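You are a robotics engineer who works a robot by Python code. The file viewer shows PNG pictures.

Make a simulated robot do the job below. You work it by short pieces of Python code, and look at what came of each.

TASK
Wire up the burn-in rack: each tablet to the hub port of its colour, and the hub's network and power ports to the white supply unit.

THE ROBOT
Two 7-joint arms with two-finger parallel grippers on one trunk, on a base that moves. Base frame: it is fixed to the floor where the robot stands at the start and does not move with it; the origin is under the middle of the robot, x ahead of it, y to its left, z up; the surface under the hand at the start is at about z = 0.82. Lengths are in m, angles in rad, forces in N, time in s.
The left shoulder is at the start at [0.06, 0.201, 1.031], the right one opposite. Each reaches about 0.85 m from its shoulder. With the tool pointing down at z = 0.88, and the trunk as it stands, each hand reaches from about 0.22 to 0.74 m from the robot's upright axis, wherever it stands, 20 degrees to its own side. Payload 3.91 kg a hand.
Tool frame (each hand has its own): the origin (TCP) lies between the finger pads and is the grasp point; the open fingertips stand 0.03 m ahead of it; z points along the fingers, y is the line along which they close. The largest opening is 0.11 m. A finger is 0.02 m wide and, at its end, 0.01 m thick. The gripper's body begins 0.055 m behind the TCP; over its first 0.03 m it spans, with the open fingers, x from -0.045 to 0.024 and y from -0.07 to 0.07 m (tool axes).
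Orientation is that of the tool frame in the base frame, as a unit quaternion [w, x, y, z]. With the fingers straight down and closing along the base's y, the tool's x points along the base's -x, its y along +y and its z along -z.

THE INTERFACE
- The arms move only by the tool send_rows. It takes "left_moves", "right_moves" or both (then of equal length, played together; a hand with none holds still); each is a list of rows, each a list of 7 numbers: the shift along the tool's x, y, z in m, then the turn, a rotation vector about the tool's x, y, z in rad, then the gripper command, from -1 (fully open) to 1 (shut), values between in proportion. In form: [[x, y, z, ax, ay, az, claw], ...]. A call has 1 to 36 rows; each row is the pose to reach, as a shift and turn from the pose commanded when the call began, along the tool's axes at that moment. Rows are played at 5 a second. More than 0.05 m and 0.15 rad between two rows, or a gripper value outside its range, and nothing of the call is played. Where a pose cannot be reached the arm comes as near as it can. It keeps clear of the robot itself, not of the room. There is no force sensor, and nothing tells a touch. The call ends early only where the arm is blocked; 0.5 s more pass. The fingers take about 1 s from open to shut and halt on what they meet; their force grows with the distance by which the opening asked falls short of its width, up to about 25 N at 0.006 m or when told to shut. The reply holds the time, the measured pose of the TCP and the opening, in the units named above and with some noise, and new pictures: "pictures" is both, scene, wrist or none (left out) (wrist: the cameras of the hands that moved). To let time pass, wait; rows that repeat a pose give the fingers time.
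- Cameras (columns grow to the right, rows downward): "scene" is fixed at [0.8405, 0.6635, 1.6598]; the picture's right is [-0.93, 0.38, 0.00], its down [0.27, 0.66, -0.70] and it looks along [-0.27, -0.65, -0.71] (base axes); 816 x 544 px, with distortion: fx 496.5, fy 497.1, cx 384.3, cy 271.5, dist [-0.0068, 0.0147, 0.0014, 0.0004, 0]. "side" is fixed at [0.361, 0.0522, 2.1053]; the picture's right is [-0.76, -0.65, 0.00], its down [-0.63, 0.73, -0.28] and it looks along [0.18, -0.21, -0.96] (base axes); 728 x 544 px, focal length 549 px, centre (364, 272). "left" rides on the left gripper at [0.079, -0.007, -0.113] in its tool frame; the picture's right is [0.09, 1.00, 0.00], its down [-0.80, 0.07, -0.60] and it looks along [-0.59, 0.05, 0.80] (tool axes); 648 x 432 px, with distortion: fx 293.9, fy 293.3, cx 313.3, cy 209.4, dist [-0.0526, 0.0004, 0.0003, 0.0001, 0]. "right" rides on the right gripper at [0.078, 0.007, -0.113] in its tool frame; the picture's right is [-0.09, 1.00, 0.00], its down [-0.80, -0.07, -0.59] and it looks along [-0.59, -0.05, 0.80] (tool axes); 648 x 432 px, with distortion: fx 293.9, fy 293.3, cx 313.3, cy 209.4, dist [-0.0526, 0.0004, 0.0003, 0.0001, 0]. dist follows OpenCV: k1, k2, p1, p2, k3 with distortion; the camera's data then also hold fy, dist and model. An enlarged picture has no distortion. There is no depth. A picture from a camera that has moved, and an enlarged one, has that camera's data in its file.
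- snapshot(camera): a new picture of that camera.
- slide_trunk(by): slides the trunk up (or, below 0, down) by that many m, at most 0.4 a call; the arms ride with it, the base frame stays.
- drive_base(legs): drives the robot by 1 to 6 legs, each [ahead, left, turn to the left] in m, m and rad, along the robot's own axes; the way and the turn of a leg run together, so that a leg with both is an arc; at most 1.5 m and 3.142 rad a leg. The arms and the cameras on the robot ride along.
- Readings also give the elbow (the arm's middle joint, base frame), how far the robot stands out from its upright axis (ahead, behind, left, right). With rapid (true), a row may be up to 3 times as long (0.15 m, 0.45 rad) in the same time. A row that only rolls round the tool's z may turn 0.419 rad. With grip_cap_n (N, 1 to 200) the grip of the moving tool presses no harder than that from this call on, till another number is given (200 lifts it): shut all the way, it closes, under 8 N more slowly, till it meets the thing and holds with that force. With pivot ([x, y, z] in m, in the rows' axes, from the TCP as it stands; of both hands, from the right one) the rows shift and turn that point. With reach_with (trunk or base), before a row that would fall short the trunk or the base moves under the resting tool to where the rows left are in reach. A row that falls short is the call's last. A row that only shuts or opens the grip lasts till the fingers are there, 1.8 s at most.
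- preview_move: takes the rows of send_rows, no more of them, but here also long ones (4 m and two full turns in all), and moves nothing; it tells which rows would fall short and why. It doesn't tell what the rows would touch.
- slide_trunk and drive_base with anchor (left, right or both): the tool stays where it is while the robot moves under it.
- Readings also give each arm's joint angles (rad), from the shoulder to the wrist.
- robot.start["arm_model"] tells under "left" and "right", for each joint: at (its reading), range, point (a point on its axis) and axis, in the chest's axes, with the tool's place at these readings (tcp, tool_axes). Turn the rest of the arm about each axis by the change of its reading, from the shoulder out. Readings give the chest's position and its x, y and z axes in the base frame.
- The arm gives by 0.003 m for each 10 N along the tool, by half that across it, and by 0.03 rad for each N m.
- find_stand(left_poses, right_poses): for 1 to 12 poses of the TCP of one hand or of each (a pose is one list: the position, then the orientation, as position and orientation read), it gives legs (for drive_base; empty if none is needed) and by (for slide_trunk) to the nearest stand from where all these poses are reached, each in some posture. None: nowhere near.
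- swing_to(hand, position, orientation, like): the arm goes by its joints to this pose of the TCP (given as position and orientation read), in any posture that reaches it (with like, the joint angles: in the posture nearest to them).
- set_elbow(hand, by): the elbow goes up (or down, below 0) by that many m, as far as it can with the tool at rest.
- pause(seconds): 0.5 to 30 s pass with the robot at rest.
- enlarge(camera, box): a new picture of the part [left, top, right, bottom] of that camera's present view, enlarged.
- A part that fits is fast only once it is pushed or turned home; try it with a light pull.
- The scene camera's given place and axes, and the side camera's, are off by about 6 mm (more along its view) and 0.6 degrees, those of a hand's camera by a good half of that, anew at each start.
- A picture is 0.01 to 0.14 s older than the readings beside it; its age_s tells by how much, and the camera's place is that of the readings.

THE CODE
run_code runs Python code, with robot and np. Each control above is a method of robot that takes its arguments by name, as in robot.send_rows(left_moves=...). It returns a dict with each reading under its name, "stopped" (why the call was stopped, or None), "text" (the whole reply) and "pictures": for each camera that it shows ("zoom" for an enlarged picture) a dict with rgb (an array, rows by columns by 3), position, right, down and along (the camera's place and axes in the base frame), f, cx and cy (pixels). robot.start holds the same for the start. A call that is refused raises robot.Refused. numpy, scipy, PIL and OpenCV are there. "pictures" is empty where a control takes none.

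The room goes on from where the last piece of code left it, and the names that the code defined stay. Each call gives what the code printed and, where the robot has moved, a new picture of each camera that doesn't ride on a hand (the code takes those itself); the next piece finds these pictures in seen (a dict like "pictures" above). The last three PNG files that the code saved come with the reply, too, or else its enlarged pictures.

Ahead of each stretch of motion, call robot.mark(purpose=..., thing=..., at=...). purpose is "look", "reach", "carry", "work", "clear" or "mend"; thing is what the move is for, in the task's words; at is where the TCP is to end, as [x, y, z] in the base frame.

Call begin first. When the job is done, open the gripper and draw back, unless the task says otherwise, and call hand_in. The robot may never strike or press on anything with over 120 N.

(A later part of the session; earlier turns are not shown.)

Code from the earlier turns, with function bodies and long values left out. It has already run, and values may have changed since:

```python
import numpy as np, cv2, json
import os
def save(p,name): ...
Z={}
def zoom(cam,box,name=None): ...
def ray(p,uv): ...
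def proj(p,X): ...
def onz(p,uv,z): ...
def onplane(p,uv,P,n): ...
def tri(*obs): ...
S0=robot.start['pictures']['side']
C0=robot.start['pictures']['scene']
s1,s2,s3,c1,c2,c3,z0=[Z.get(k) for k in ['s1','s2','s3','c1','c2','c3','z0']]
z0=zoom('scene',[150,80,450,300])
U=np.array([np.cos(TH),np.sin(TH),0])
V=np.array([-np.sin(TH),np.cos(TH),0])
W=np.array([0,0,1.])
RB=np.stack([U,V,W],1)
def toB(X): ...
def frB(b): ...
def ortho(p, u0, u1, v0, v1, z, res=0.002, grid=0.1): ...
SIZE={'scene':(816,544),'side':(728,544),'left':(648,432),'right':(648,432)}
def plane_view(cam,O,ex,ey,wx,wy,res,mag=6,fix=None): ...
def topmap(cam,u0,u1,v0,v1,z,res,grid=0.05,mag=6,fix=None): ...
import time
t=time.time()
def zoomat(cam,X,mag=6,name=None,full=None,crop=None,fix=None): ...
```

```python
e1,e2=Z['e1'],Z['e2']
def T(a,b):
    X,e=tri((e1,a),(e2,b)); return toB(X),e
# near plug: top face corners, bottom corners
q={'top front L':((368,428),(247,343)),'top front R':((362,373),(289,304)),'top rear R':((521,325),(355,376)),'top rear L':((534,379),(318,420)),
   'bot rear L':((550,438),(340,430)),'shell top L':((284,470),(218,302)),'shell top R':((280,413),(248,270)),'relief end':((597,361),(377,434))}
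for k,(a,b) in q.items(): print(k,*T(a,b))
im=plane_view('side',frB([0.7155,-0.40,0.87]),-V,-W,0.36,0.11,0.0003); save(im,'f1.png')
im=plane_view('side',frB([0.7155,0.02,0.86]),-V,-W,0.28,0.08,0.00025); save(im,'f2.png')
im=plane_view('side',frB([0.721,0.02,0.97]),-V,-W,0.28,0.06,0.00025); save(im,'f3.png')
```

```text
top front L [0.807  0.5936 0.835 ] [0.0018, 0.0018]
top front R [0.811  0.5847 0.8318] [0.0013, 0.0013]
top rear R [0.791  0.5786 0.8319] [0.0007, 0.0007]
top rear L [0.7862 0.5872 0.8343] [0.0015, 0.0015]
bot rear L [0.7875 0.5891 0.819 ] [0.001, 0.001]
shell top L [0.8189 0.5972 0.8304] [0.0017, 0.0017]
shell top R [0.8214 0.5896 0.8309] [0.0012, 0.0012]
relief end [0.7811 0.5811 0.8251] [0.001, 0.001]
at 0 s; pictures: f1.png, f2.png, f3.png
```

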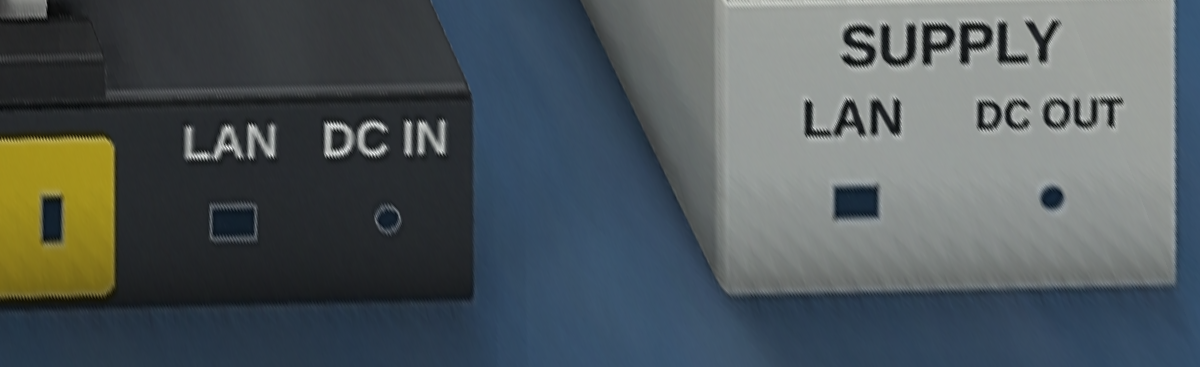

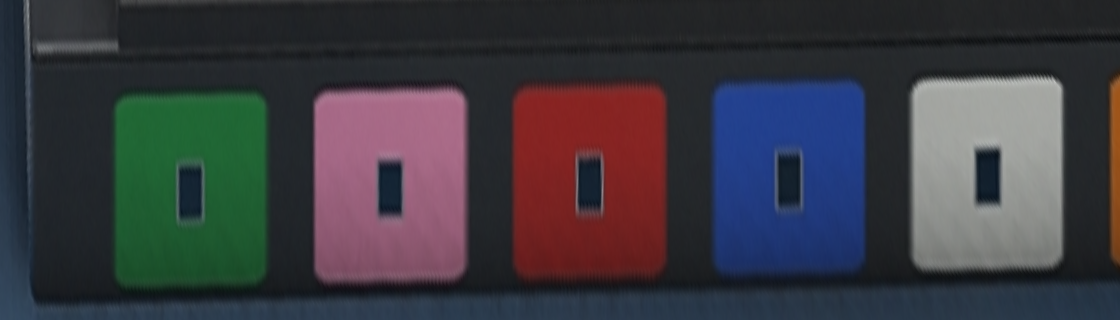

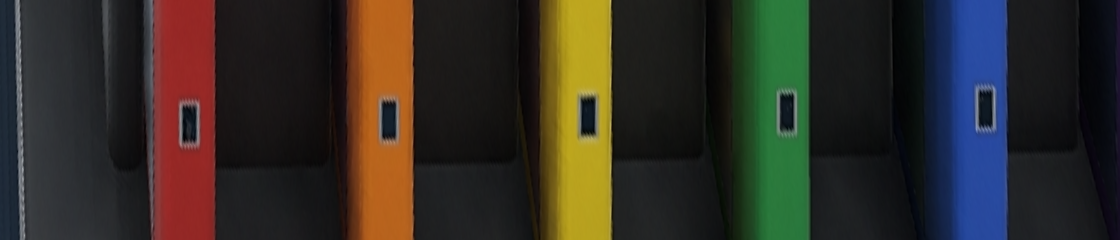

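```python
from scipy.spatial.transform import Rotation as Rot, Slerp
from scipy.optimize import least_squares
AM=robot.start['arm_model']
def q2R(q): return Rot.from_quat([q[1],q[2],q[3],q[0]]).as_matrix()
def R2q(R):
    x,y,z,w=Rot.from_matrix(R).as_quat(); return [float(w),float(x),float(y),float(z)]
def rv(v): 
    v=np.asarray(v,float); t=np.linalg.norm(v)
    if t<1e-12: return np.eye(3)
    k=v/t; K=np.array([[0,-k[2],k[1]],[k[2],0,-k[0]],[-k[1],k[0],0]]); return np.eye(3)+np.sin(t)*K+(1-np.cos(t))*K@K
def lg(R): return Rot.from_matrix(R).as_rotvec()
def unit(v): v=np.asarray(v,float); return v/np.linalg.norm(v)
MOD={h:dict(at=np.array(m['at']),rng=np.array(m['range']),pt=np.array(m['point']),ax=np.array([unit(a) for a in m['axis']]),tcp=np.array(m['tcp']),R=Rot.from_matrix(np.array(m['tool_axes']).T).as_matrix()) for h,m in AM.items()}
def fk(h,q):
    m=MOD[h]; R=np.eye(3); t=np.zeros(3); pts=[];axs=[]
    for i in range(7):
        pts.append(R@m['pt'][i]+t); axs.append(R@m['ax'][i])
        Ri=rv(m['ax'][i]*(q[i]-m['at'][i])); t=R@(m['pt'][i]-Ri@m['pt'][i])+t; R=R@Ri
    return R@m['tcp']+t,R@m['R'],np.array(pts),np.array(axs)
def ik(h,p,R,q0,n=60,null=0.1):
    m=MOD[h]; q=np.array(q0,float); lo,hi=m['rng'].T
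    for it in range(n):
        pp,RR,pts,axs=fk(h,q); e=np.r_[p-pp,0.3*lg(R@RR.T)]
        J=np.vstack([np.cross(axs,pp-pts).T,0.3*axs.T])
        Ji=J.T@np.linalg.inv(J@J.T+1e-4*np.eye(6)); dq=Ji@e
        if null and it<n-6:
            g=np.clip(0.35-(q-lo),0,None)-np.clip(0.35-(hi-q),0,None)
            dq+=(np.eye(7)-Ji@J)@g*null*5
        s=np.abs(dq).max(); 
        if s>0.3: dq*=0.3/s
        q=np.clip(q+dq,lo+0.01,hi-0.01)
        if s<1e-4: break
    pp,RR,pts,axs=fk(h,q)
    return q,np.linalg.norm(p-pp)+0.3*np.linalg.norm(lg(R@RR.T)),pts
def chest(stand):  # stand: (u,v,heading in bench frame, chest z) -> R,t in bench frame
    return rv([0,0,stand[2]]),np.array([stand[0],stand[1],stand[3]])
def ikB(h,stand,p,R,q0,**k):
    Rc,tc=chest(stand); q,e,pts=ik(h,Rc.T@(np.array(p)-tc),Rc.T@R,q0,**k); return q,e,pts@Rc.T+tc
def frame(z,x):
    z=unit(z); x=unit(np.asarray(x,float)-z*np.dot(x,z)); return np.stack([x,np.cross(z,x),z],1)
eu,ev,ew=np.eye(3)
def Rpick(yaw,tilt=0.):   # plug points along yaw (bench frame); camera on the cable side; fingers lean toward the tip by tilt
    a=np.array([np.cos(yaw),np.sin(yaw),0]); return frame(a*np.sin(tilt)-ew*np.cos(tilt),-a*np.cos(tilt)-ew*np.sin(tilt))
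def margin(h,q): r=MOD[h]['rng']; return np.minimum(q-r[:,0],r[:,1]-q).min()
D=np.radians
# chest plate, base measurements
g1=Z['g1']
print('chest led',toB(tri((S0,(430,492)),(C0,(553,274)))[0]), tri((S0,(430,492)),(C0,(553,274))))
for h in ['left','right']:
    print(h,fk(h,robot.start[h+'_joint angles'])[:2])
print(np.linalg.norm(MOD['left']['pt'][3]-MOD['left']['pt'][1]),np.linalg.norm(MOD['left']['pt'][5]-MOD['left']['pt'][3]))
zoom('scene',[455,150,735,480],'b1')
zoom('side',[360,380,640,544],'b2')
```

```text
chest led [0.1356 0.1129 0.8256] (array([0.1669, 0.0573, 0.8256]), [0.0028, 0.0028])
left (array([0.3535, 0.1236, 0.1411]), array([[-1.    ,  0.0011, -0.0004],
       [ 0.0011,  1.    ,  0.0017],
       [ 0.0004,  0.0017, -1.    ]]))
right (array([ 0.3826, -0.2228,  0.1173]), array([[-1.    , -0.0002, -0.0001],
       [-0.0002,  1.    ,  0.0007],
       [ 0.0001,  0.0007, -1.    ]]))
0.33796061900759977 0.312074061722534
at 0 s; pictures: b1.png, b2.png
```

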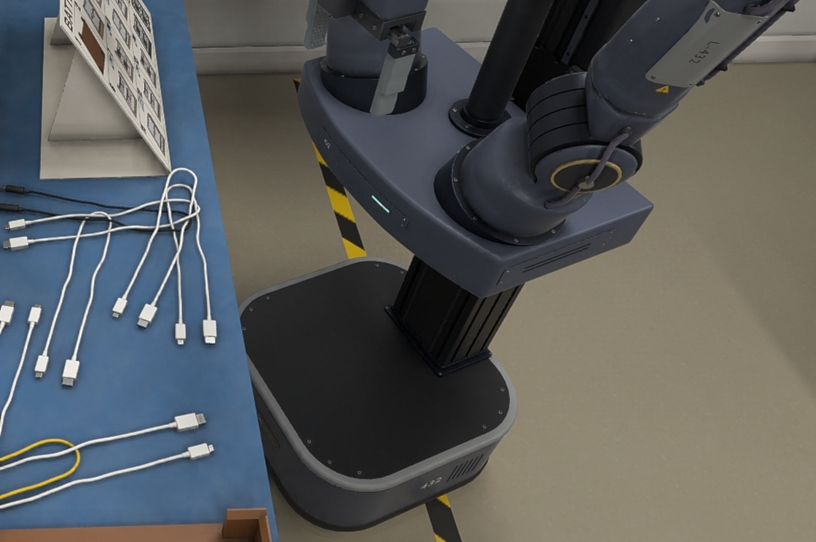

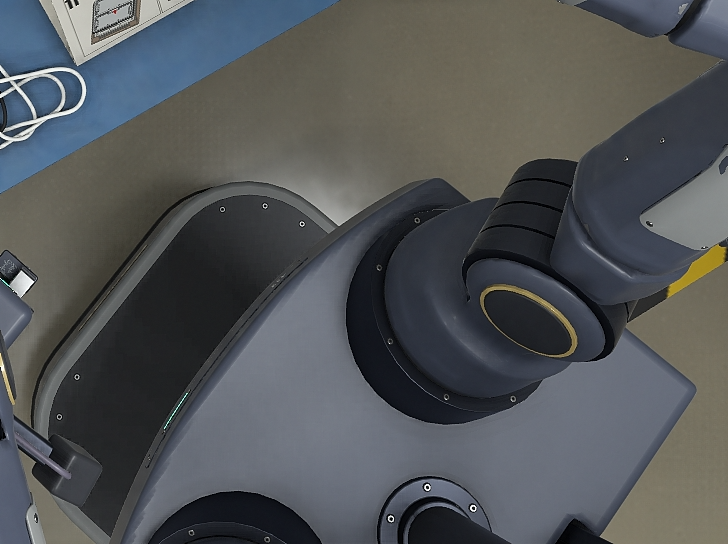

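```python
rs=[robot.snapshot(camera='right') for i in range(6)]
print(rs[0].keys())
print(rs[0]['text'])
for r in rs: 
    p=r['pictures']['right']; print(r.get('right_position'),r.get('right_orientation'),p['position'],p['along'])
p=zoom('right',[150,120,490,300],'h1')
print({k:v for k,v in p.items() if k!='rgb'})
print(open('now.json').read()[:1500])
print(os.listdir('pics')[:5])
```

```text
dict_keys(['stopped', 'text', 'taken', 'pictures'])
taken
None None [ 0.3092 -0.2156  1.2606] [ 0.5914 -0.0527 -0.8047]
None None [ 0.3092 -0.2156  1.2606] [ 0.5914 -0.0527 -0.8047]
None None [ 0.3092 -0.2156  1.2606] [ 0.5914 -0.0527 -0.8047]
None None [ 0.3092 -0.2156  1.2606] [ 0.5914 -0.0527 -0.8047]
None None [ 0.3092 -0.2156  1.2606] [ 0.5914 -0.0527 -0.8047]
None None [ 0.3092 -0.2156  1.2606] [ 0.5914 -0.0527 -0.8047]
{'position': array([ 0.3092, -0.2156,  1.2606]), 'right': array([0.0898, 0.996 , 0.0008]), 'down': array([ 0.8014, -0.0728,  0.5937]), 'along': array([ 0.5914, -0.0527, -0.8047]), 'f': 546.8, 'cx': 310.7, 'cy': 217.1, 'age_s': 0.021}
{"scene": "pics/001_scene", "side": "pics/001_side"}
['011_zoom.png', '001_scene.png', '050_zoom.json', '021_zoom.png', '060_side.png']
at 0 s; pictures: h1.png
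```

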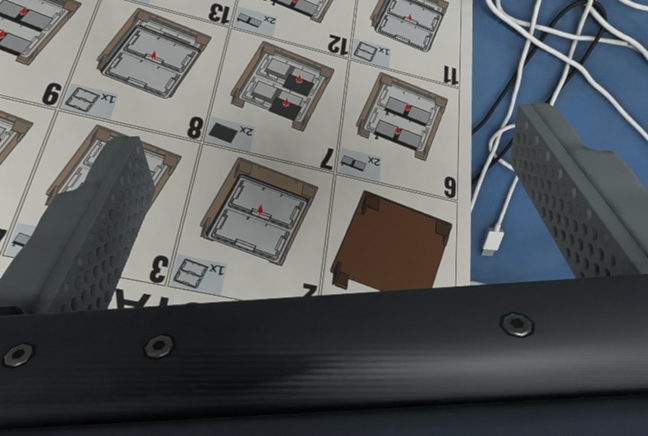

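```python
R0=robot.start['pictures']['right']; L0=robot.start['pictures']['left']
for k,obs in {'card bot near':((S0,(389,359)),(z0,(717,428)),(R0,(399,89))),
              'K5 A':((S0,(288,429)),(C0,(450,351)),(R0,(561,127)),(L0,(330,156))),
              'K6 A':((S0,(228.5,439.5)),(C0,(435,406)),(R0,(599,167)),(L0,(379,199)))}.items():
    print(k,toB(tri(*obs)[0]),tri(*obs)[1],toB(tri(*obs[:2])[0]))
q0={h:np.array(robot.start[h+'_joint angles']) for h in ['left','right']}
def follow(h,stand,poses,q,n=8,verbose=True):
    worst=9;we=0
    for (pa,Ra),(pb,Rb) in zip(poses[:-1],poses[1:]):
        for s in np.linspace(0,1,n+1)[1:]:
            q,e,pts=ikB(h,stand,np.array(pa)+(np.array(pb)-pa)*s,rv(lg(Rb@Ra.T)*s)@Ra,q,n=25)
            worst=min(worst,margin(h,q)); we=max(we,e)
        if verbose: print('  ',h,np.round(pb,3),'q',np.round(q,2),'err %.4f'%we,'margin %.2f'%worst,'elbow',np.round(pts[3],2))
    return q,we,worst
def poseB(h,stand,q):
    Rc,tc=chest(stand); p,R,_,_=fk(h,q); return Rc@p+tc,Rc@R
ca=D(29.5); Rcard=frame([-np.sin(ca),0,-np.cos(ca)],[0,1,0])
G=np.array([0.5815-0.02*np.sin(ca),-0.156,1.087-0.02*np.cos(ca)])
for stand in [(0.12,-0.1,0,1.145),(0.12,-0.1,0,1.03),(0.12,0.0,0,1.13),(0.12,-0.2,0,1.13)]:
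  for sx in [1,-1]:
    Rc_=frame([-np.sin(ca),0,-np.cos(ca)],[0,sx,0])
    print(stand,sx)
    follow('right',stand,[poseB('right',stand,q0['right']),(G-Rc_[:,2]*0.07,Rc_),(G,Rc_),(G+[0,0,0.07],Rc_)],q0['right'])
```

```text
card bot near [0.431  0.051  0.8397] [0.0002, 0.0022, 0.0023] [0.4298 0.0511 0.8394]
K5 A [0.4058 0.328  0.8291] [0.0041, 0.0044, 0.0063, 0.0042] [0.4023 0.3254 0.825 ]
K6 A [0.4463 0.4523 0.8289] [0.0016, 0.0025, 0.0044, 0.0045] [0.4453 0.4511 0.8293]
(0.12, -0.1, 0, 1.145) 1
   right [ 0.606 -0.156  1.131] q [-0.41  0.92 -0.13  0.99 -0.04  1.83  1.96] err 0.0000 margin 0.17 elbow [ 0.42 -0.27  1.38]
   right [ 0.572 -0.156  1.07 ] q [-0.42  0.89 -0.16  1.26 -0.03  1.6   1.96] err 0.0000 margin 0.17 elbow [ 0.42 -0.27  1.38]
   right [ 0.572 -0.156  1.14 ] q [-0.47  0.81 -0.17  1.17 -0.01  1.77  1.98] err 0.0000 margin 0.17 elbow [ 0.4  -0.28  1.4 ]
(0.12, -0.1, 0, 1.145) -1
   right [ 0.606 -0.156  1.131] q [-0.24  0.92  0.23  0.99 -0.25  1.86 -1.03] err 0.0000 margin 0.15 elbow [ 0.44 -0.31  1.36]
   right [ 0.572 -0.156  1.07 ] q [-0.32  0.88  0.02  1.26 -0.13  1.6  -1.1 ] err 0.0000 margin 0.15 elbow [ 0.43 -0.3   1.38]
   right [ 0.572 -0.156  1.14 ] q [-0.4   0.81 -0.05  1.17 -0.07  1.77 -1.11] err 0.0000 margin 0.15 elbow [ 0.4  -0.29  1.4 ]
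(0.12, -0.1, 0, 1.03) 1
   right [ 0.606 -0.156  1.131] q [-0.49  0.92 -0.23  0.63  0.05  2.    1.97] err 0.1040 margin 0.01 elbow [ 0.42 -0.25  1.27]
   right [ 0.572 -0.156  1.07 ] q [-0.49  0.78 -0.17  1.07 -0.    1.9   1.99] err 0.1040 margin 0.01 elbow [ 0.39 -0.28  1.29]
   right [ 0.572 -0.156  1.14 ] q [-0.51  0.78 -0.15  0.86  0.    2.    2.04] err 0.1040 margin 0.01 elbow [ 0.39 -0.28  1.3 ]
(0.12, -0.1, 0, 1.03) -1
   right [ 0.606 -0.156  1.131] q [-0.43  0.91 -0.05  0.63 -0.07  2.   -1.11] err 0.1042 margin 0.01 elbow [ 0.42 -0.27  1.26]
   right [ 0.572 -0.156  1.07 ] q [-0.49  0.78 -0.17  1.07 -0.    1.9  -1.14] err 0.1042 margin 0.01 elbow [ 0.39 -0.28  1.29]
   right [ 0.572 -0.156  1.14 ] q [-0.51  0.78 -0.15  0.86  0.    2.   -1.11] err 0.1042 margin 0.01 elbow [ 0.39 -0.28  1.3 ]
(0.12, 0.0, 0, 1.13) 1
   right [ 0.606 -0.156  1.131] q [-0.32  0.8  -0.25  1.07 -0.08  1.85  1.75] err 0.0000 margin 0.15 elbow [ 0.41 -0.21  1.38]
   right [ 0.572 -0.156  1.07 ] q [-0.36  0.77 -0.33  1.34 -0.05  1.62  1.73] err 0.0000 margin 0.15 elbow [ 0.4  -0.21  1.39]
   right [ 0.572 -0.156  1.14 ] q [-0.43  0.7  -0.37  1.23 -0.03  1.8   1.73] err 0.0000 margin 0.15 elbow [ 0.38 -0.2   1.4 ]
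(0.12, 0.0, 0, 1.13) -1
   right [ 0.606 -0.156  1.131] q [-0.15  0.79  0.09  1.07 -0.26  1.87 -1.25] err 0.0000 margin 0.13 elbow [ 0.42 -0.25  1.37]
   right [ 0.572 -0.156  1.07 ] q [-0.26  0.75 -0.16  1.34 -0.13  1.62 -1.33] err 0.0000 margin 0.13 elbow [ 0.4  -0.23  1.38]
   right [ 0.572 -0.156  1.14 ] q [-0.37  0.69 -0.28  1.24 -0.07  1.8  -1.37] err 0.0000 margin 0.13 elbow [ 0.38 -0.22  1.4 ]
(0.12, -0.2, 0, 1.13) 1
   right [ 0.606 -0.156  1.131] q [-0.53  1.09 -0.08  0.71  0.03  1.95  2.14] err 0.0000 margin 0.06 elbow [ 0.44 -0.31  1.33]
   right [ 0.572 -0.156  1.07 ] q [-0.52  1.03 -0.05  1.04  0.01  1.69  2.15] err 0.0000 margin 0.06 elbow [ 0.43 -0.33  1.34]
   right [ 0.572 -0.156  1.14 ] q [-0.55  0.97 -0.02  0.92  0.01  1.86  2.19] err 0.0000 margin 0.06 elbow [ 0.42 -0.33  1.36]
(0.12, -0.2, 0, 1.13) -1
   right [ 0.606 -0.156  1.131] q [-0.42  1.1   0.24  0.71 -0.19  1.96 -0.89] err 0.0000 margin 0.05 elbow [ 0.45 -0.34  1.32]
   right [ 0.572 -0.156  1.07 ] q [-0.49  1.03  0.02  1.04 -0.04  1.69 -0.96] err 0.0000 margin 0.05 elbow [ 0.43 -0.33  1.34]
   right [ 0.572 -0.156  1.14 ] q [-0.54  0.97  0.    0.92 -0.    1.86 -0.94] err 0.0001 margin 0.05 elbow [ 0.42 -0.33  1.36]
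at 0 s; pictures: none, as the robot has not moved
```

```python
def card_fp(Gp,yaw):
    R=rv([0,0,yaw]); return np.array([Gp[:2]+(R@np.array([du,dv,0]))[:2] for du,dv in [(-0.142,0.21),(-0.142,-0.21),(0.047,-0.21),(0.047,0.21)]])
res=[]
for sx in [-1,1]:
  Rc_=frame([-np.sin(ca),0,-np.cos(ca)],[0,sx,0])
  qg,_,_=follow('right',(0.12,-0.08,0,1.14),[poseB('right',(0.12,-0.08,0,1.14),q0['right']),(G,Rc_),(G+[0,0,0.07],Rc_)],q0['right'],verbose=False)
  for stand in [(0.14,-0.36,0,1.14),(0.14,-0.36,D(-20),1.14),(0.14,-0.38,D(-35),1.14)]:
    for yaw in [-90,-45,-20,0,30,60,90]:
        fp=card_fp(np.zeros(3),D(yaw))
        # nearest admissible place
        best=None
        for gu in np.arange(0.5,0.85,0.01):
            for gv in np.arange(-0.7,-1.0,-0.01):
                f=fp+[gu,gv]
                if f[:,1].max()>-0.675 or f[:,0].max()>0.95: continue
                edge=np.concatenate([np.linspace(f[i],f[(i+1)%4],15) for i in range(4)])
                if ((edge[:,0]<0.47)&(edge[:,1]<-0.70)).any() or ((edge[:,0]<0.55)&(edge[:,1]<-1.08)).any(): continue
                d=np.hypot(gu-0.15,gv+0.57)
                if best is None or d<best[0]: best=(d,gu,gv)
        Gp=np.array([best[1],best[2],G[2]]); Rp=rv([0,0,D(yaw)])@Rc_
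        q,e,m=follow('right',stand,[poseB('right',stand,qg),(Gp+[0,0,0.06],Rp),(Gp,Rp),(Gp-Rp[:,2]*0.06,Rp)],qg,n=5,verbose=False)
        print(sx,np.round(stand,2),yaw,np.round(Gp,2),'err %.3f margin %.2f'%(e,m),np.round(q,2))
```

```text
-1 [ 0.14 -0.36  0.    1.14] -90 [ 0.68 -0.82  1.07] err 0.000 margin 0.08 [ 0.59  0.94  0.08  0.37  0.08  1.93 -0.51]
-1 [ 0.14 -0.36  0.    1.14] -45 [ 0.72 -0.93  1.07] err 0.437 margin 0.01 [ 0.65  1.63 -0.21  0.04  0.02  2.   -1.37]
-1 [ 0.14 -0.36  0.    1.14] -20 [ 0.75 -0.93  1.07] err 0.494 margin 0.01 [ 0.67  1.68 -0.4   0.04 -0.03  2.   -1.86]
-1 [ 0.14 -0.36  0.    1.14] 0 [ 0.7  -0.89  1.07] err 0.314 margin 0.01 [ 0.57  1.51 -0.53  0.04 -0.06  2.   -2.22]
-1 [ 0.14 -0.36  0.    1.14] 30 [ 0.7  -0.89  1.07] err 0.224 margin 0.01 [ 0.44  1.4  -0.62  0.04 -0.18  2.   -2.73]
-1 [ 0.14 -0.36  0.    1.14] 60 [ 0.73 -0.83  1.07] err 0.000 margin 0.08 [ 0.19  1.06  0.19  0.4  -1.    1.81 -2.85]
-1 [ 0.14 -0.36  0.    1.14] 90 [ 0.68 -0.73  1.07] err 0.000 margin 0.14 [ 0.39  0.7   0.72  1.35 -1.26  1.62 -2.68]
-1 [ 0.14 -0.36 -0.35  1.14] -90 [ 0.68 -0.82  1.07] err 0.241 margin 0.01 [ 0.14  1.51  0.06  0.04  0.07  2.   -0.41]
-1 [ 0.14 -0.36 -0.35  1.14] -45 [ 0.72 -0.93  1.07] err 0.562 margin 0.01 [ 0.27  1.86 -0.21  0.04 -0.03  2.   -1.34]
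-1 [ 0.14 -0.36 -0.35  1.14] -20 [ 0.75 -0.93  1.07] err 0.624 margin 0.01 [ 0.3   1.91 -0.39  0.04 -0.1   2.   -1.88]
-1 [ 0.14 -0.36 -0.35  1.14] 0 [ 0.7  -0.89  1.07] err 0.480 margin 0.01 [ 0.25  1.78 -0.53  0.04 -0.11  2.   -2.22]
-1 [ 0.14 -0.36 -0.35  1.14] 30 [ 0.7  -0.89  1.07] err 0.446 margin 0.01 [ 0.18  1.71 -0.61  0.04 -0.23  2.   -2.78]
-1 [ 0.14 -0.36 -0.35  1.14] 60 [ 0.73 -0.83  1.07] err 0.341 margin 0.01 [-0.12  1.7  -0.28  0.04 -0.73  2.   -2.99]
-1 [ 0.14 -0.36 -0.35  1.14] 90 [ 0.68 -0.73  1.07] err 0.000 margin 0.05 [-0.08  1.03  0.68  0.96 -1.36  1.7  -2.83]
-1 [ 0.14 -0.38 -0.61  1.14] -90 [ 0.68 -0.82  1.07] err 0.392 margin 0.01 [-0.17  1.75  0.08  0.04  0.05  2.   -0.35]
-1 [ 0.14 -0.38 -0.61  1.14] -45 [ 0.72 -0.93  1.07] err 0.649 margin 0.01 [-0.03  2.04 -0.17  0.04 -0.06  2.   -1.34]
-1 [ 0.14 -0.38 -0.61  1.14] -20 [ 0.75 -0.93  1.07] err 0.705 margin 0.01 [ 0.05  2.05 -0.36  0.04 -0.15  2.   -1.94]
-1 [ 0.14 -0.38 -0.61  1.14] 0 [ 0.7  -0.89  1.07] err 0.594 margin 0.01 [-0.01  1.97 -0.49  0.04 -0.18  2.   -2.26]
-1 [ 0.14 -0.38 -0.61  1.14] 30 [ 0.7  -0.89  1.07] err 0.587 margin 0.01 [-0.06  1.92 -0.56  0.04 -0.31  2.   -2.87]
-1 [ 0.14 -0.38 -0.61  1.14] 60 [ 0.73 -0.83  1.07] err 0.501 margin 0.01 [-0.34  1.94 -0.33  0.04 -0.76  2.   -2.99]
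-1 [ 0.14 -0.38 -0.61  1.14] 90 [ 0.68 -0.73  1.07] err 0.039 margin 0.01 [-0.47  1.32  0.67  0.52 -1.41  1.74 -2.99]
1 [ 0.14 -0.36  0.    1.14] -90 [ 0.68 -0.82  1.07] err 0.000 margin 0.08 [0.59 0.94 0.06 0.36 0.1  1.93 2.62]
1 [ 0.14 -0.36  0.    1.14] -45 [ 0.72 -0.93  1.07] err 0.438 margin 0.01 [ 0.66  1.63 -0.22  0.04  0.03  2.    1.78]
1 [ 0.14 -0.36  0.    1.14] -20 [ 0.75 -0.93  1.07] err 0.494 margin 0.01 [ 0.67  1.67 -0.41  0.04 -0.02  2.    1.3 ]
1 [ 0.14 -0.36  0.    1.14] 0 [ 0.7  -0.89  1.07] err 0.314 margin 0.01 [ 0.58  1.5  -0.55  0.04 -0.05  2.    0.93]
1 [ 0.14 -0.36  0.    1.14] 30 [ 0.7  -0.89  1.07] err 0.220 margin 0.01 [ 0.45  1.39 -0.68  0.04 -0.1   2.    0.43]
1 [ 0.14 -0.36  0.    1.14] 60 [ 0.73 -0.83  1.07] err 0.000 margin 0.16 [ 0.06  1.07 -0.49  0.4  -0.41  1.73  0.2 ]
1 [ 0.14 -0.36  0.    1.14] 90 [ 0.68 -0.73  1.07] err 0.000 margin 0.18 [-0.15  0.61 -0.17  1.35 -0.8   1.31  0.27]
1 [ 0.14 -0.36 -0.35  1.14] -90 [ 0.68 -0.82  1.07] err 0.247 margin 0.01 [ 0.17  1.51 -0.03  0.04  0.17  2.    2.77]
1 [ 0.14 -0.36 -0.35  1.14] -45 [ 0.72 -0.93  1.07] err 0.562 margin 0.01 [ 0.28  1.86 -0.22  0.04 -0.01  2.    1.82]
1 [ 0.14 -0.36 -0.35  1.14] -20 [ 0.75 -0.93  1.07] err 0.621 margin 0.01 [ 0.31  1.9  -0.41  0.04 -0.08  2.    1.29]
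1 [ 0.14 -0.36 -0.35  1.14] 0 [ 0.7  -0.89  1.07] err 0.477 margin 0.01 [ 0.26  1.77 -0.54  0.04 -0.1   2.    0.94]
1 [ 0.14 -0.36 -0.35  1.14] 30 [ 0.7  -0.89  1.07] err 0.436 margin 0.01 [ 0.19  1.69 -0.66  0.04 -0.16  2.    0.41]
1 [ 0.14 -0.36 -0.35  1.14] 60 [ 0.73 -0.83  1.07] err 0.359 margin 0.01 [-0.01  1.63 -0.67  0.04 -0.22  2.    0.05]
1 [ 0.14 -0.36 -0.35  1.14] 90 [ 0.68 -0.73  1.07] err 0.000 margin 0.12 [-0.48  0.96 -0.26  0.96 -0.65  1.39  0.11]
1 [ 0.14 -0.38 -0.61  1.14] -90 [ 0.68 -0.82  1.07] err 0.399 margin 0.01 [-0.14  1.76 -0.01  0.04  0.16  2.    2.85]
1 [ 0.14 -0.38 -0.61  1.14] -45 [ 0.72 -0.93  1.07] err 0.647 margin 0.01 [-0.02  2.03 -0.19  0.04 -0.04  2.    1.84]
1 [ 0.14 -0.38 -0.61  1.14] -20 [ 0.75 -0.93  1.07] err 0.699 margin 0.01 [ 0.06  2.05 -0.38  0.04 -0.12  2.    1.25]
1 [ 0.14 -0.38 -0.61  1.14] 0 [ 0.7  -0.89  1.07] err 0.587 margin 0.01 [-0.    1.97 -0.51  0.04 -0.15  2.    0.91]
1 [ 0.14 -0.38 -0.61  1.14] 30 [ 0.7  -0.89  1.07] err 0.566 margin 0.01 [-0.04  1.9  -0.63  0.04 -0.22  2.    0.36]
1 [ 0.14 -0.38 -0.61  1.14] 60 [ 0.73 -0.83  1.07] err 0.533 margin 0.01 [-0.2   1.86 -0.64  0.04 -0.27  2.   -0.01]
1 [ 0.14 -0.38 -0.61  1.14] 90 [ 0.68 -0.73  1.07] err 0.000 margin 0.04 [-0.71  1.28 -0.36  0.52 -0.46  1.54 -0.04]
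at 0 s; pictures: none, as the robot has not moved
```

```python
HANDS=['left','right']
class St: pass
st=St(); st.cmd={}; st.meas={}; st.q={}; st.grip={'left':-1.,'right':-1.}; st.w={}; st.log=[]
def readB(r,h): return toB(np.array(r[h+'_position'])), RB.T@q2R(r[h+'_orientation'])
def absorb(r,reset=False,K=0.3):
    st.last=r
    for h in HANDS:
        if h+'_position' not in r: continue
        p,R=readB(r,h); st.meas[h]=(p,R); st.q[h]=np.array(r[h+'_joint angles']); st.w[h]=r[h+'_grip_width']
        if reset or h not in st.cmd: st.cmd[h]=(p,R)
        elif K:
            pc,Rc=st.cmd[h]; st.cmd[h]=(pc+K*(p-pc),rv(K*lg(R@Rc.T))@Rc)
    if 'chest position' in r:
        c=toB(np.array(r['chest position'])); A=RB.T@np.array(r['chest axes']).T
        st.stand=(c[0],c[1],np.arctan2(A[1,0],A[0,0]),c[2])
absorb(robot.start,True)
def gw(w): return float(np.clip(1-2*w/0.11,-1,1))     # opening in m -> gripper command
def dense(start,g0,wps,dt=0.02):
    """wps: (p,R,grip or None[,speed factor]); returns samples every dt rows"""
    p0,R0_=start; P_=[p0];Q_=[R0_];G_=[g0]
    for w in wps:
        p1=np.array(w[0],float) if w[0] is not None else p0; R1=w[1] if w[1] is not None else R0_
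        g1=w[2] if len(w)>2 and w[2] is not None else g0; sp=w[3] if len(w)>3 else 1.
        r=lg(R1@R0_.T); T=max(np.linalg.norm(p1-p0)/0.042,np.linalg.norm(r)/0.135,abs(g1-g0)/0.5,0.05)/sp
        n=max(1,int(round(T/dt)))
        for s in np.arange(1,n+1)/n: P_.append(p0+(p1-p0)*s);Q_.append(rv(r*s)@R0_);G_.append(g0+(g1-g0)*s)
        p0,R0_,g0=p1,R1,g1
    return np.array(P_),np.array(Q_),np.array(G_)
def traj(h,wps,smooth=1.5,nrows=None,start=None,g0=None,delay=0):
    P_,Q_,G_=dense(start or st.cmd[h],st.grip[h] if g0 is None else g0,wps)
    k=max(1,int(smooth/0.02)); 
    def sm(A):
        A=A.reshape(len(A),-1); A=np.vstack([np.repeat(A[:1],k-1,0),A,np.repeat(A[-1:],k-1,0)]); c=np.vstack([np.zeros((1,A.shape[1])),np.cumsum(A,0)]); return (c[k:]-c[:-k])/k
    Ps,Qs,Gs=sm(P_),sm(Q_),sm(G_)
    n=max(1,int(np.ceil((len(Ps)-1)*0.02-1e-6)))
    if nrows: n=max(n,nrows)
    idx=np.round(np.arange(1,n+1)/n*(len(Ps)-1)).astype(int); out=[]
    for i in idx:
        u_,_,vt=np.linalg.svd(Qs[i].reshape(3,3)); out.append((Ps[i],u_@vt,float(np.clip(Gs[i,0],-1,1))))
    s=start or st.cmd[h]
    return [(s[0],s[1],st.grip[h] if g0 is None else g0)]*delay+out
def rows_of(h,tr):
    p0,R0_=st.cmd[h]
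    return [[float(x) for x in np.r_[R0_.T@(p-p0),lg(R0_.T@R)]]+[float(g)] for p,R,g in tr]
def simulate(h,tr,q=None,stand=None):
    q=st.q[h] if q is None else q; we=0;wm=9;wd=0
    for p,R,g in tr:
        qn,e,pts=ikB(h,stand or st.stand,p,R,q,n=20); wd=max(wd,np.abs(qn-q).max()); q=qn; we=max(we,e); wm=min(wm,margin(h,q))
    return dict(rows=len(tr),err=round(we,4),margin=round(wm,2),dq=round(wd,2),q=np.round(q,2))
def preview(**trs):
    n=max(len(t) for t in trs.values()); step=int(np.ceil(n/36))
    kw={h+'_moves':rows_of(h,(t+[t[-1]]*(n-len(t)))[::-1][::step][::-1]) for h,t in trs.items()}
    return robot.preview_move(**kw)['text']
def play(K=0.3,quiet=False,**trs):
    extra={k:trs.pop(k) for k in list(trs) if k not in HANDS}
    n=max(len(t) for t in trs.values()); trs={h:t+[t[-1]]*(n-len(t)) for h,t in trs.items()}
    nc=int(np.ceil(n/36)); per=int(np.ceil(n/nc))
    for i in range(0,n,per):
        kw={h+'_moves':rows_of(h,t[i:i+per]) for h,t in trs.items()}
        r=robot.send_rows(pictures='none',**kw,**extra)
        for h,t in trs.items():
            p,R,g=t[i:i+per][-1]; st.cmd[h]=(p,R); st.grip[h]=g
        errs={h:(readB(r,h)[0]-st.cmd[h][0],lg(readB(r,h)[1]@st.cmd[h][1].T)) for h in trs}
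        st.log.append((r['time_s'],dict(st.cmd),{h:readB(r,h) for h in HANDS},r))
        if r['stopped']:
            print('STOPPED:',r['stopped']); print(r['text']); absorb(r,True); raise RuntimeError('stopped')
        absorb(r,K=K)
    if not quiet:
        for h in trs: print('t=%.1f'%r['time_s'],h,'at',st.meas[h][0],'err mm',np.round(errs[h][0]*1e3,1),'mrad',np.round(errs[h][1]*1e3,1),'w %.4f'%st.w[h],'q',np.round(st.q[h],2))
    return r
def mark(purpose,thing,atB): robot.mark(purpose=purpose,thing=thing,at=[float(x) for x in frB(atB)])
def leg_to(u,v,hd):
    th=hd-st.stand[2]; d=rv([0,0,-st.stand[2]])[:2,:2]@np.array([u-st.stand[0],v-st.stand[1]])
    if abs(th)>1e-4:
        Vm=np.array([[np.sin(th),-(1-np.cos(th))],[1-np.cos(th),np.sin(th)]])/th; d=np.linalg.solve(Vm,d)
    return [float(d[0]),float(d[1]),float(th)]
SC=(0.14,-0.21,0,1.14)
Rcard=frame([-np.sin(ca),0,-np.cos(ca)],[0,1,0]); Rz=lambda a: rv([0,0,D(a)])
Gp=np.array([0.69,-0.735,G[2]])
carry=[(G+[0,0,0.06],Rcard),(np.array([0.56,-0.36,G[2]+0.11]),Rz(5)@Rcard),(np.array([0.60,-0.56,G[2]+0.13]),Rz(35)@Rcard),(Gp+[-0.02,0.01,0.11],Rz(80)@Rcard),(Gp+[0,0,0.04],Rz(90)@Rcard),(Gp,Rz(90)@Rcard)]
s0=poseB('right',SC,q0['right'])
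tr=traj('right',[(G-Rcard[:,2]*0.06,Rcard),(G,Rcard)],start=s0); a=simulate('right',tr,q0['right'],SC); print(a)
tr=traj('right',carry,start=(G,Rcard)); print(simulate('right',tr,a['q'],SC))
for p,R,g in tr[::2]:
    yaw=lg(R@Rcard.T)[2]; f=card_fp(p,yaw); e=np.concatenate([np.linspace(f[i],f[(i+1)%4],30) for i in range(4)])
    rack=e[(e[:,1]>-0.37)][:,0].max() if (e[:,1]>-0.37).any() else 0
    sup=((e[:,0]>0.70)&(e[:,1]<-0.43)&(e[:,1]>-0.59)).any()
    print(np.round(p,3),round(np.degrees(yaw)),'umin %.2f'%e[:,0].min(),'umax at rack %.2f'%rack,'over supply',sup,'bottom z %.3f'%(0.822+p[2]-G[2]))
```

```text
{'rows': 16, 'err': np.float64(0.0), 'margin': np.float64(0.2), 'dq': np.float64(0.19), 'q': array([-0.55,  1.01, -0.03,  1.13,  0.01,  1.62,  2.18])}
{'rows': 22, 'err': np.float64(0.0), 'margin': np.float64(0.14), 'dq': np.float64(0.21), 'q': array([ 0.07,  0.75, -0.52,  1.13, -0.52,  1.02, -0.19])}
[ 0.572 -0.156  1.083] 0 umin 0.43 umax at rack 0.62 over supply False bottom z 0.835
[ 0.57  -0.186  1.137] 1 umin 0.43 umax at rack 0.62 over supply False bottom z 0.889
[ 0.565 -0.265  1.156] 3 umin 0.41 umax at rack 0.62 over supply False bottom z 0.909
[ 0.561 -0.345  1.176] 5 umin 0.40 umax at rack 0.61 over supply False bottom z 0.928
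[ 0.573 -0.424  1.186] 15 umin 0.38 umax at rack 0.61 over supply False bottom z 0.938
[ 0.589 -0.503  1.194] 26 umin 0.37 umax at rack 0.57 over supply False bottom z 0.946
[ 0.607 -0.575  1.198] 39 umin 0.36 umax at rack 0.00 over supply False bottom z 0.950
[ 0.63  -0.63   1.191] 54 umin 0.38 umax at rack 0.00 over supply False bottom z 0.943
[ 0.653 -0.685  1.184] 69 umin 0.41 umax at rack 0.00 over supply False bottom z 0.937
[ 0.676 -0.728  1.157] 83 umin 0.45 umax at rack 0.00 over supply False bottom z 0.910
[ 0.69  -0.735  1.083] 90 umin 0.48 umax at rack 0.00 over supply False bottom z 0.835
at 0 s; pictures: none, as the robot has not moved
```

```python
# keep sharp pictures of the start for later reference (card's place, fingertips)
REF={}
REF['card_scene']=zoom('scene',[330,60,450,270]); REF['card_side']=zoom('side',[340,170,560,370])
for h in HANDS:
    REF[h+'_f1']=zoom(h,[160,130,268,202]); REF[h+'_f2']=zoom(h,[385,130,493,202])
mark('reach','card in front of the rack',G)
r=robot.slide_trunk(by=0.11); absorb(r,True); print(r['text'])
leg=leg_to(0.14,-0.21,0); print(leg)
r=robot.drive_base(legs=[leg]); absorb(r,True); print(r['text']); print(st.stand,st.meas)
a=robot.snapshot(camera='left')['pictures']['left']; b=robot.snapshot(camera='right')['pictures']['right']
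L1,R1=a,b
save(np.hstack([a['rgb'],b['rgb']]),'lr.png')
```

```text
time_s: 1.9
left_position: [0.3575, 0.1234, 1.2808]
left_orientation: [-0.002, 0.0, 1.0, 0.0]
left_grip_width: 0.1099
left_joint angles: [-0.569, 0.127, 0.007, 1.567, -0.293, 1.642, 0.585]
left_elbow: [0.0956, 0.2939, 1.4612]
right_position: [0.3858, -0.2242, 1.2571]
right_orientation: [-0.001, 0.001, 1.0, 0.0]
right_grip_width: 0.1099
right_joint angles: [-0.002, 0.079, 0.286, 1.583, -0.356, 1.587, 0.304]
right_elbow: [0.0899, -0.3186, 1.4599]
trunk travel left (down, up): [-0.585, 0.005]
robot x, y, heading: [-0.0033, -0.0004, -0.003]
stands out: [0.433, 0.287, 0.37, 0.388]
chest position: [0.0018, -0.0009, 1.1407]
chest axes: [[1.0, 0.0, -0.0013], [0.0, 1.0, 0.0002], [0.0013, -0.0002, 1.0]]
[0.0983333546866904, -0.23257001648844836, -0.3635920906656265]
time_s: 4.1
left_position: [0.4298, -0.2584, 1.2795]
left_orientation: [-0.002, 0.179, 0.984, 0.001]
left_grip_width: 0.1099
left_joint angles: [-0.569, 0.126, 0.009, 1.567, -0.293, 1.644, 0.585]
left_elbow: [0.2437, -0.007, 1.4628]
right_position: [0.3371, -0.5935, 1.2573]
right_orientation: [-0.001, 0.181, 0.983, 0.0]
right_grip_width: 0.1099
right_joint angles: [-0.002, 0.079, 0.286, 1.581, -0.356, 1.588, 0.304]
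right_elbow: [0.0214, -0.5726, 1.4605]
trunk travel left (down, up): [-0.585, 0.005]
robot x, y, heading: [0.0514, -0.2485, -0.361]
stands out: [0.433, 0.287, 0.37, 0.389]
chest position: [0.0546, -0.2493, 1.1421]
chest axes: [[0.9355, -0.3532, -0.0015], [0.3532, 0.9355, 0.0006], [0.0012, -0.0011, 1.0]]
(np.float64(0.1396900474015453), np.float64(-0.21358450472109164), np.float64(0.002585832565529686), np.float64(1.1421)) {'left': (array([ 0.4936, -0.0887,  1.2795]), array([[-1.    , -0.0037, -0.0043],
       [-0.0037,  1.    ,  0.0012],
       [ 0.0043,  0.0013, -1.    ]])), 'right': (array([ 0.5261, -0.4348,  1.2573]), array([[-1.    ,  0.0006, -0.002 ],
       [ 0.0006,  1.    , -0.0004],
       [ 0.002 , -0.0004, -1.    ]]))}
at 4 s; pictures: scene, side, lr.png
```

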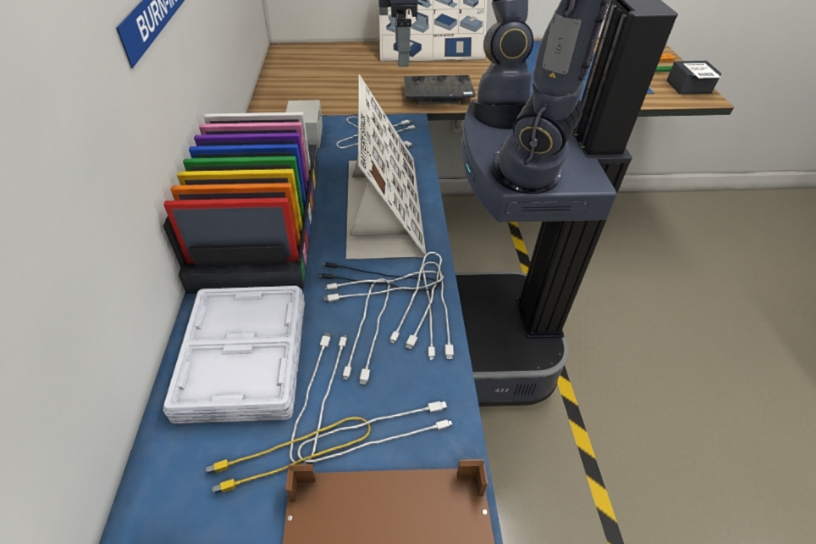

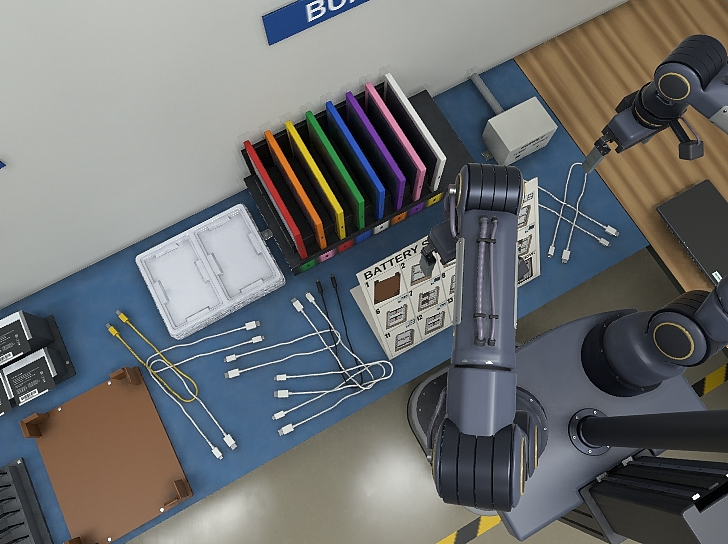

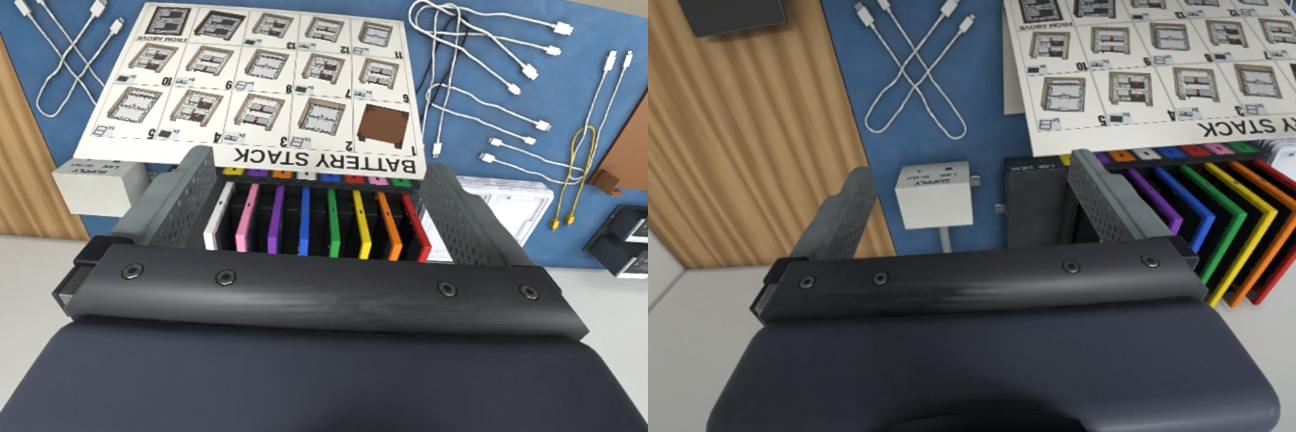

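```python
print(toB(tri((s1,(432,479)),(z0,(552,207)),(L1,(425,178)))[0]),tri((s1,(432,479)),(z0,(552,207)),(L1,(425,178)))[1])
print(toB(tri((s3,(467,497)),(C0,(359.5,75)),(L1,(75,158)),(R1,(385,156)))[0]),tri((s3,(467,497)),(C0,(359.5,75)),(L1,(75,158)),(R1,(385,156)))[1])
print(toB(tri((L1,(75,158)),(R1,(385,156)))[0]))
pre=G-Rcard[:,2]*0.065
trR=traj('right',[(pre+[0,0,0.02],Rcard,gw(0.04)),(pre,Rcard,gw(0.04),0.6)])
print(simulate('right',trR)); print(preview(right=trR))
# calibration pictures while standing
CAL=[]
def grab(cam,tag):
    out=[]
    for box in ([0,0,340,227],[308,0,648,227],[0,60,340,287],[308,60,648,287])[:2]:
        out.append(zoom(cam,box))
    CAL.append((cam,tag,out)); return out
grab('left','L1'); grab('right','R1'); save(np.zeros((8,8,3),np.uint8),'n.png')
```

```text
[0.5794 0.0522 1.0939] [0.0002, 0.0016, 0.0015]
[ 0.5856 -0.3638  1.0942] [0.0017, 0.0032, 0.0048, 0.0033]
[ 0.5909 -0.3643  1.0872]
{'rows': 15, 'err': np.float64(0.0), 'margin': np.float64(0.13), 'dq': np.float64(0.19), 'q': array([-0.55,  1.05, -0.06,  0.86,  0.03,  1.84,  2.17])}
every row is in reach
at 4 s; pictures: scene, side, n.png
```

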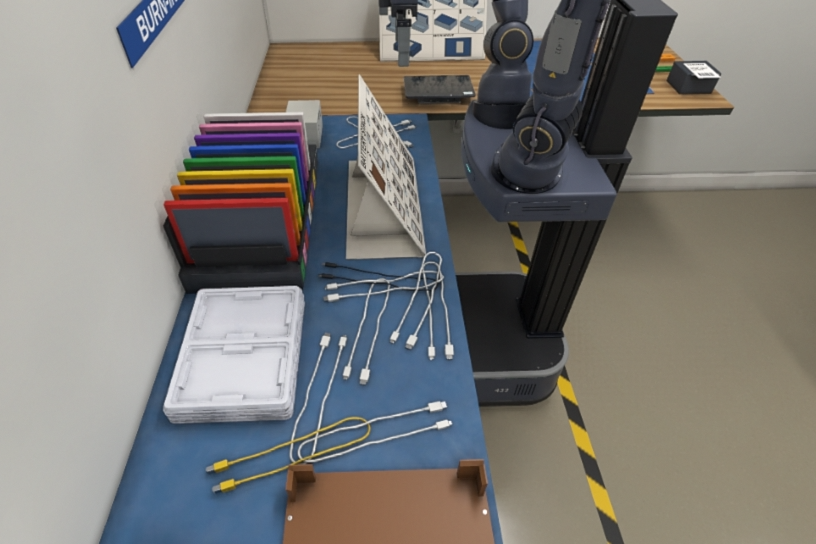

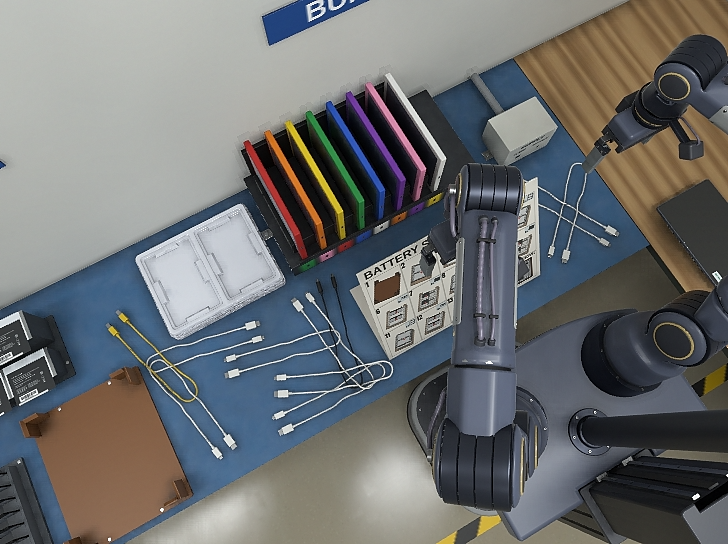

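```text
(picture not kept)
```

```python
G=np.array([0.575,-0.156,1.070]); pre=G-Rcard[:,2]*0.06
trR=traj('right',[(pre+[0,0,0.02],Rcard,gw(0.04)),(pre,Rcard,gw(0.04),0.6)])
mark('reach','card in front of the rack',G)
play(right=trR)
def snap(cam): return robot.snapshot(camera=cam)['pictures'][cam]
R2=snap('right'); grab('right','R2'); im=R2['rgb'].copy()
for X in [[0.584,-0.156,1.088],[0.584,-0.25,1.088],[0.584,-0.364,1.088]]:
    cv2.drawMarker(im,tuple(int(round(x)) for x in proj(R2,frB(X))),(255,0,0),cv2.MARKER_CROSS,8,1)
save(im,'r.png')
```

```text
t=8.7 right at [ 0.6011 -0.1553  1.1243] err mm [-3.4  0.7  2.1] mrad [-0.3  1.2  0.4] w 0.0401 q [-0.48  1.03  0.12  0.89 -0.09  1.83  2.25]
at 9 s; pictures: scene, side, r.png
```

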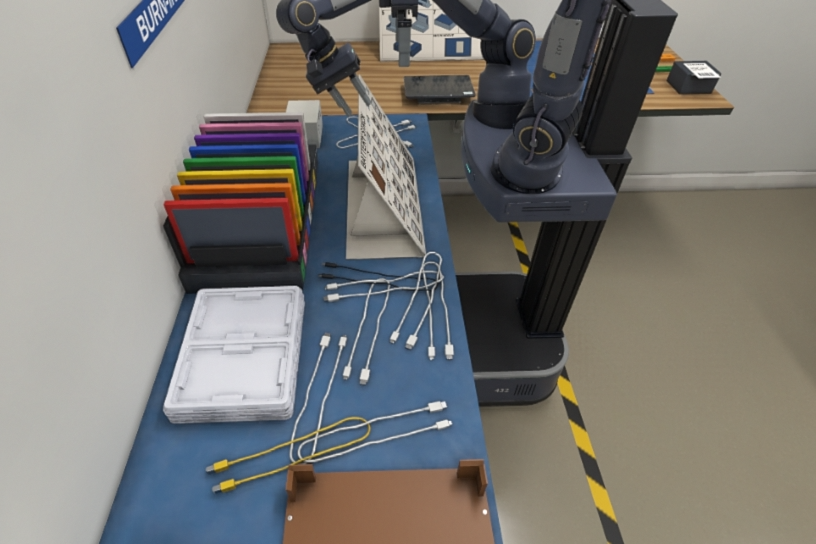

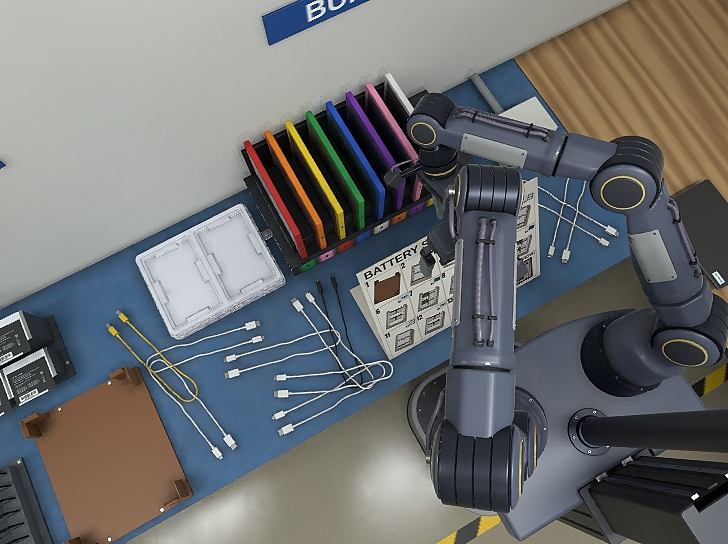

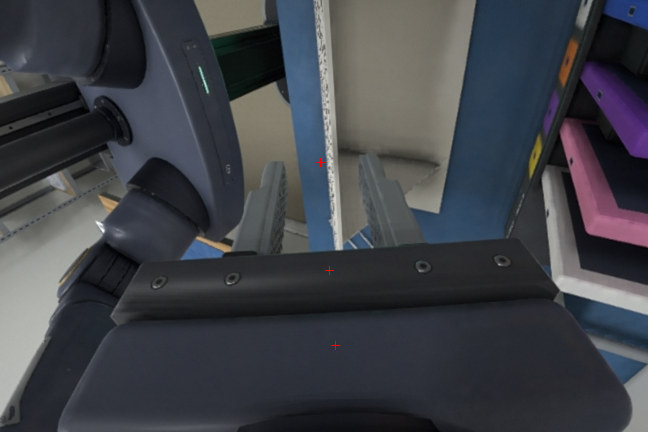

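```python
print(toB(R2['position'])-st.meas['right'][1]@np.array([0.078,0.007,-0.113]))
p,R=st.cmd['right']
Gc=p+R@np.array([0,0.0052,0.06])
play(right=traj('right',[(p+R@np.array([0,0.0052,0.015]),R,None,0.6),(Gc,R,None,0.5)]))
p,R=st.cmd['right']
play(right=[(p,R,1.0)])
CARD_G=(st.cmd['right'][0].copy(),st.cmd['right'][1].copy())
mark('carry','card in front of the rack',Gp)
p,R=st.cmd['right']
play(right=traj('right',[(p+[0,0,0.015],R,None,0.25)]))
save(snap('right'),'r.png'); zoom('scene',[300,60,480,280],'z')
```

```text
[ 0.6014 -0.1539  1.1264]
t=10.0 right at [ 0.575  -0.1567  1.0675] err mm [-3.4 -1.  -0.6] mrad [-3.6  0.2 -1.7] w 0.0401 q [-0.47  1.02  0.11  1.12 -0.09  1.62  2.25]
t=10.9 right at [ 0.5756 -0.1571  1.067 ] err mm [-1.9 -1.  -0.9] mrad [2.3 2.8 1.6] w 0.0032 q [-0.47  1.02  0.11  1.12 -0.09  1.62  2.25]
t=11.8 right at [ 0.5759 -0.1553  1.0837] err mm [-1.   1.1  1.1] mrad [-1.1 -4.5 -2.2] w 0.0032 q [-0.48  1.    0.11  1.1  -0.08  1.66  2.26]
at 12 s; pictures: scene, side, r.png, z.png
```

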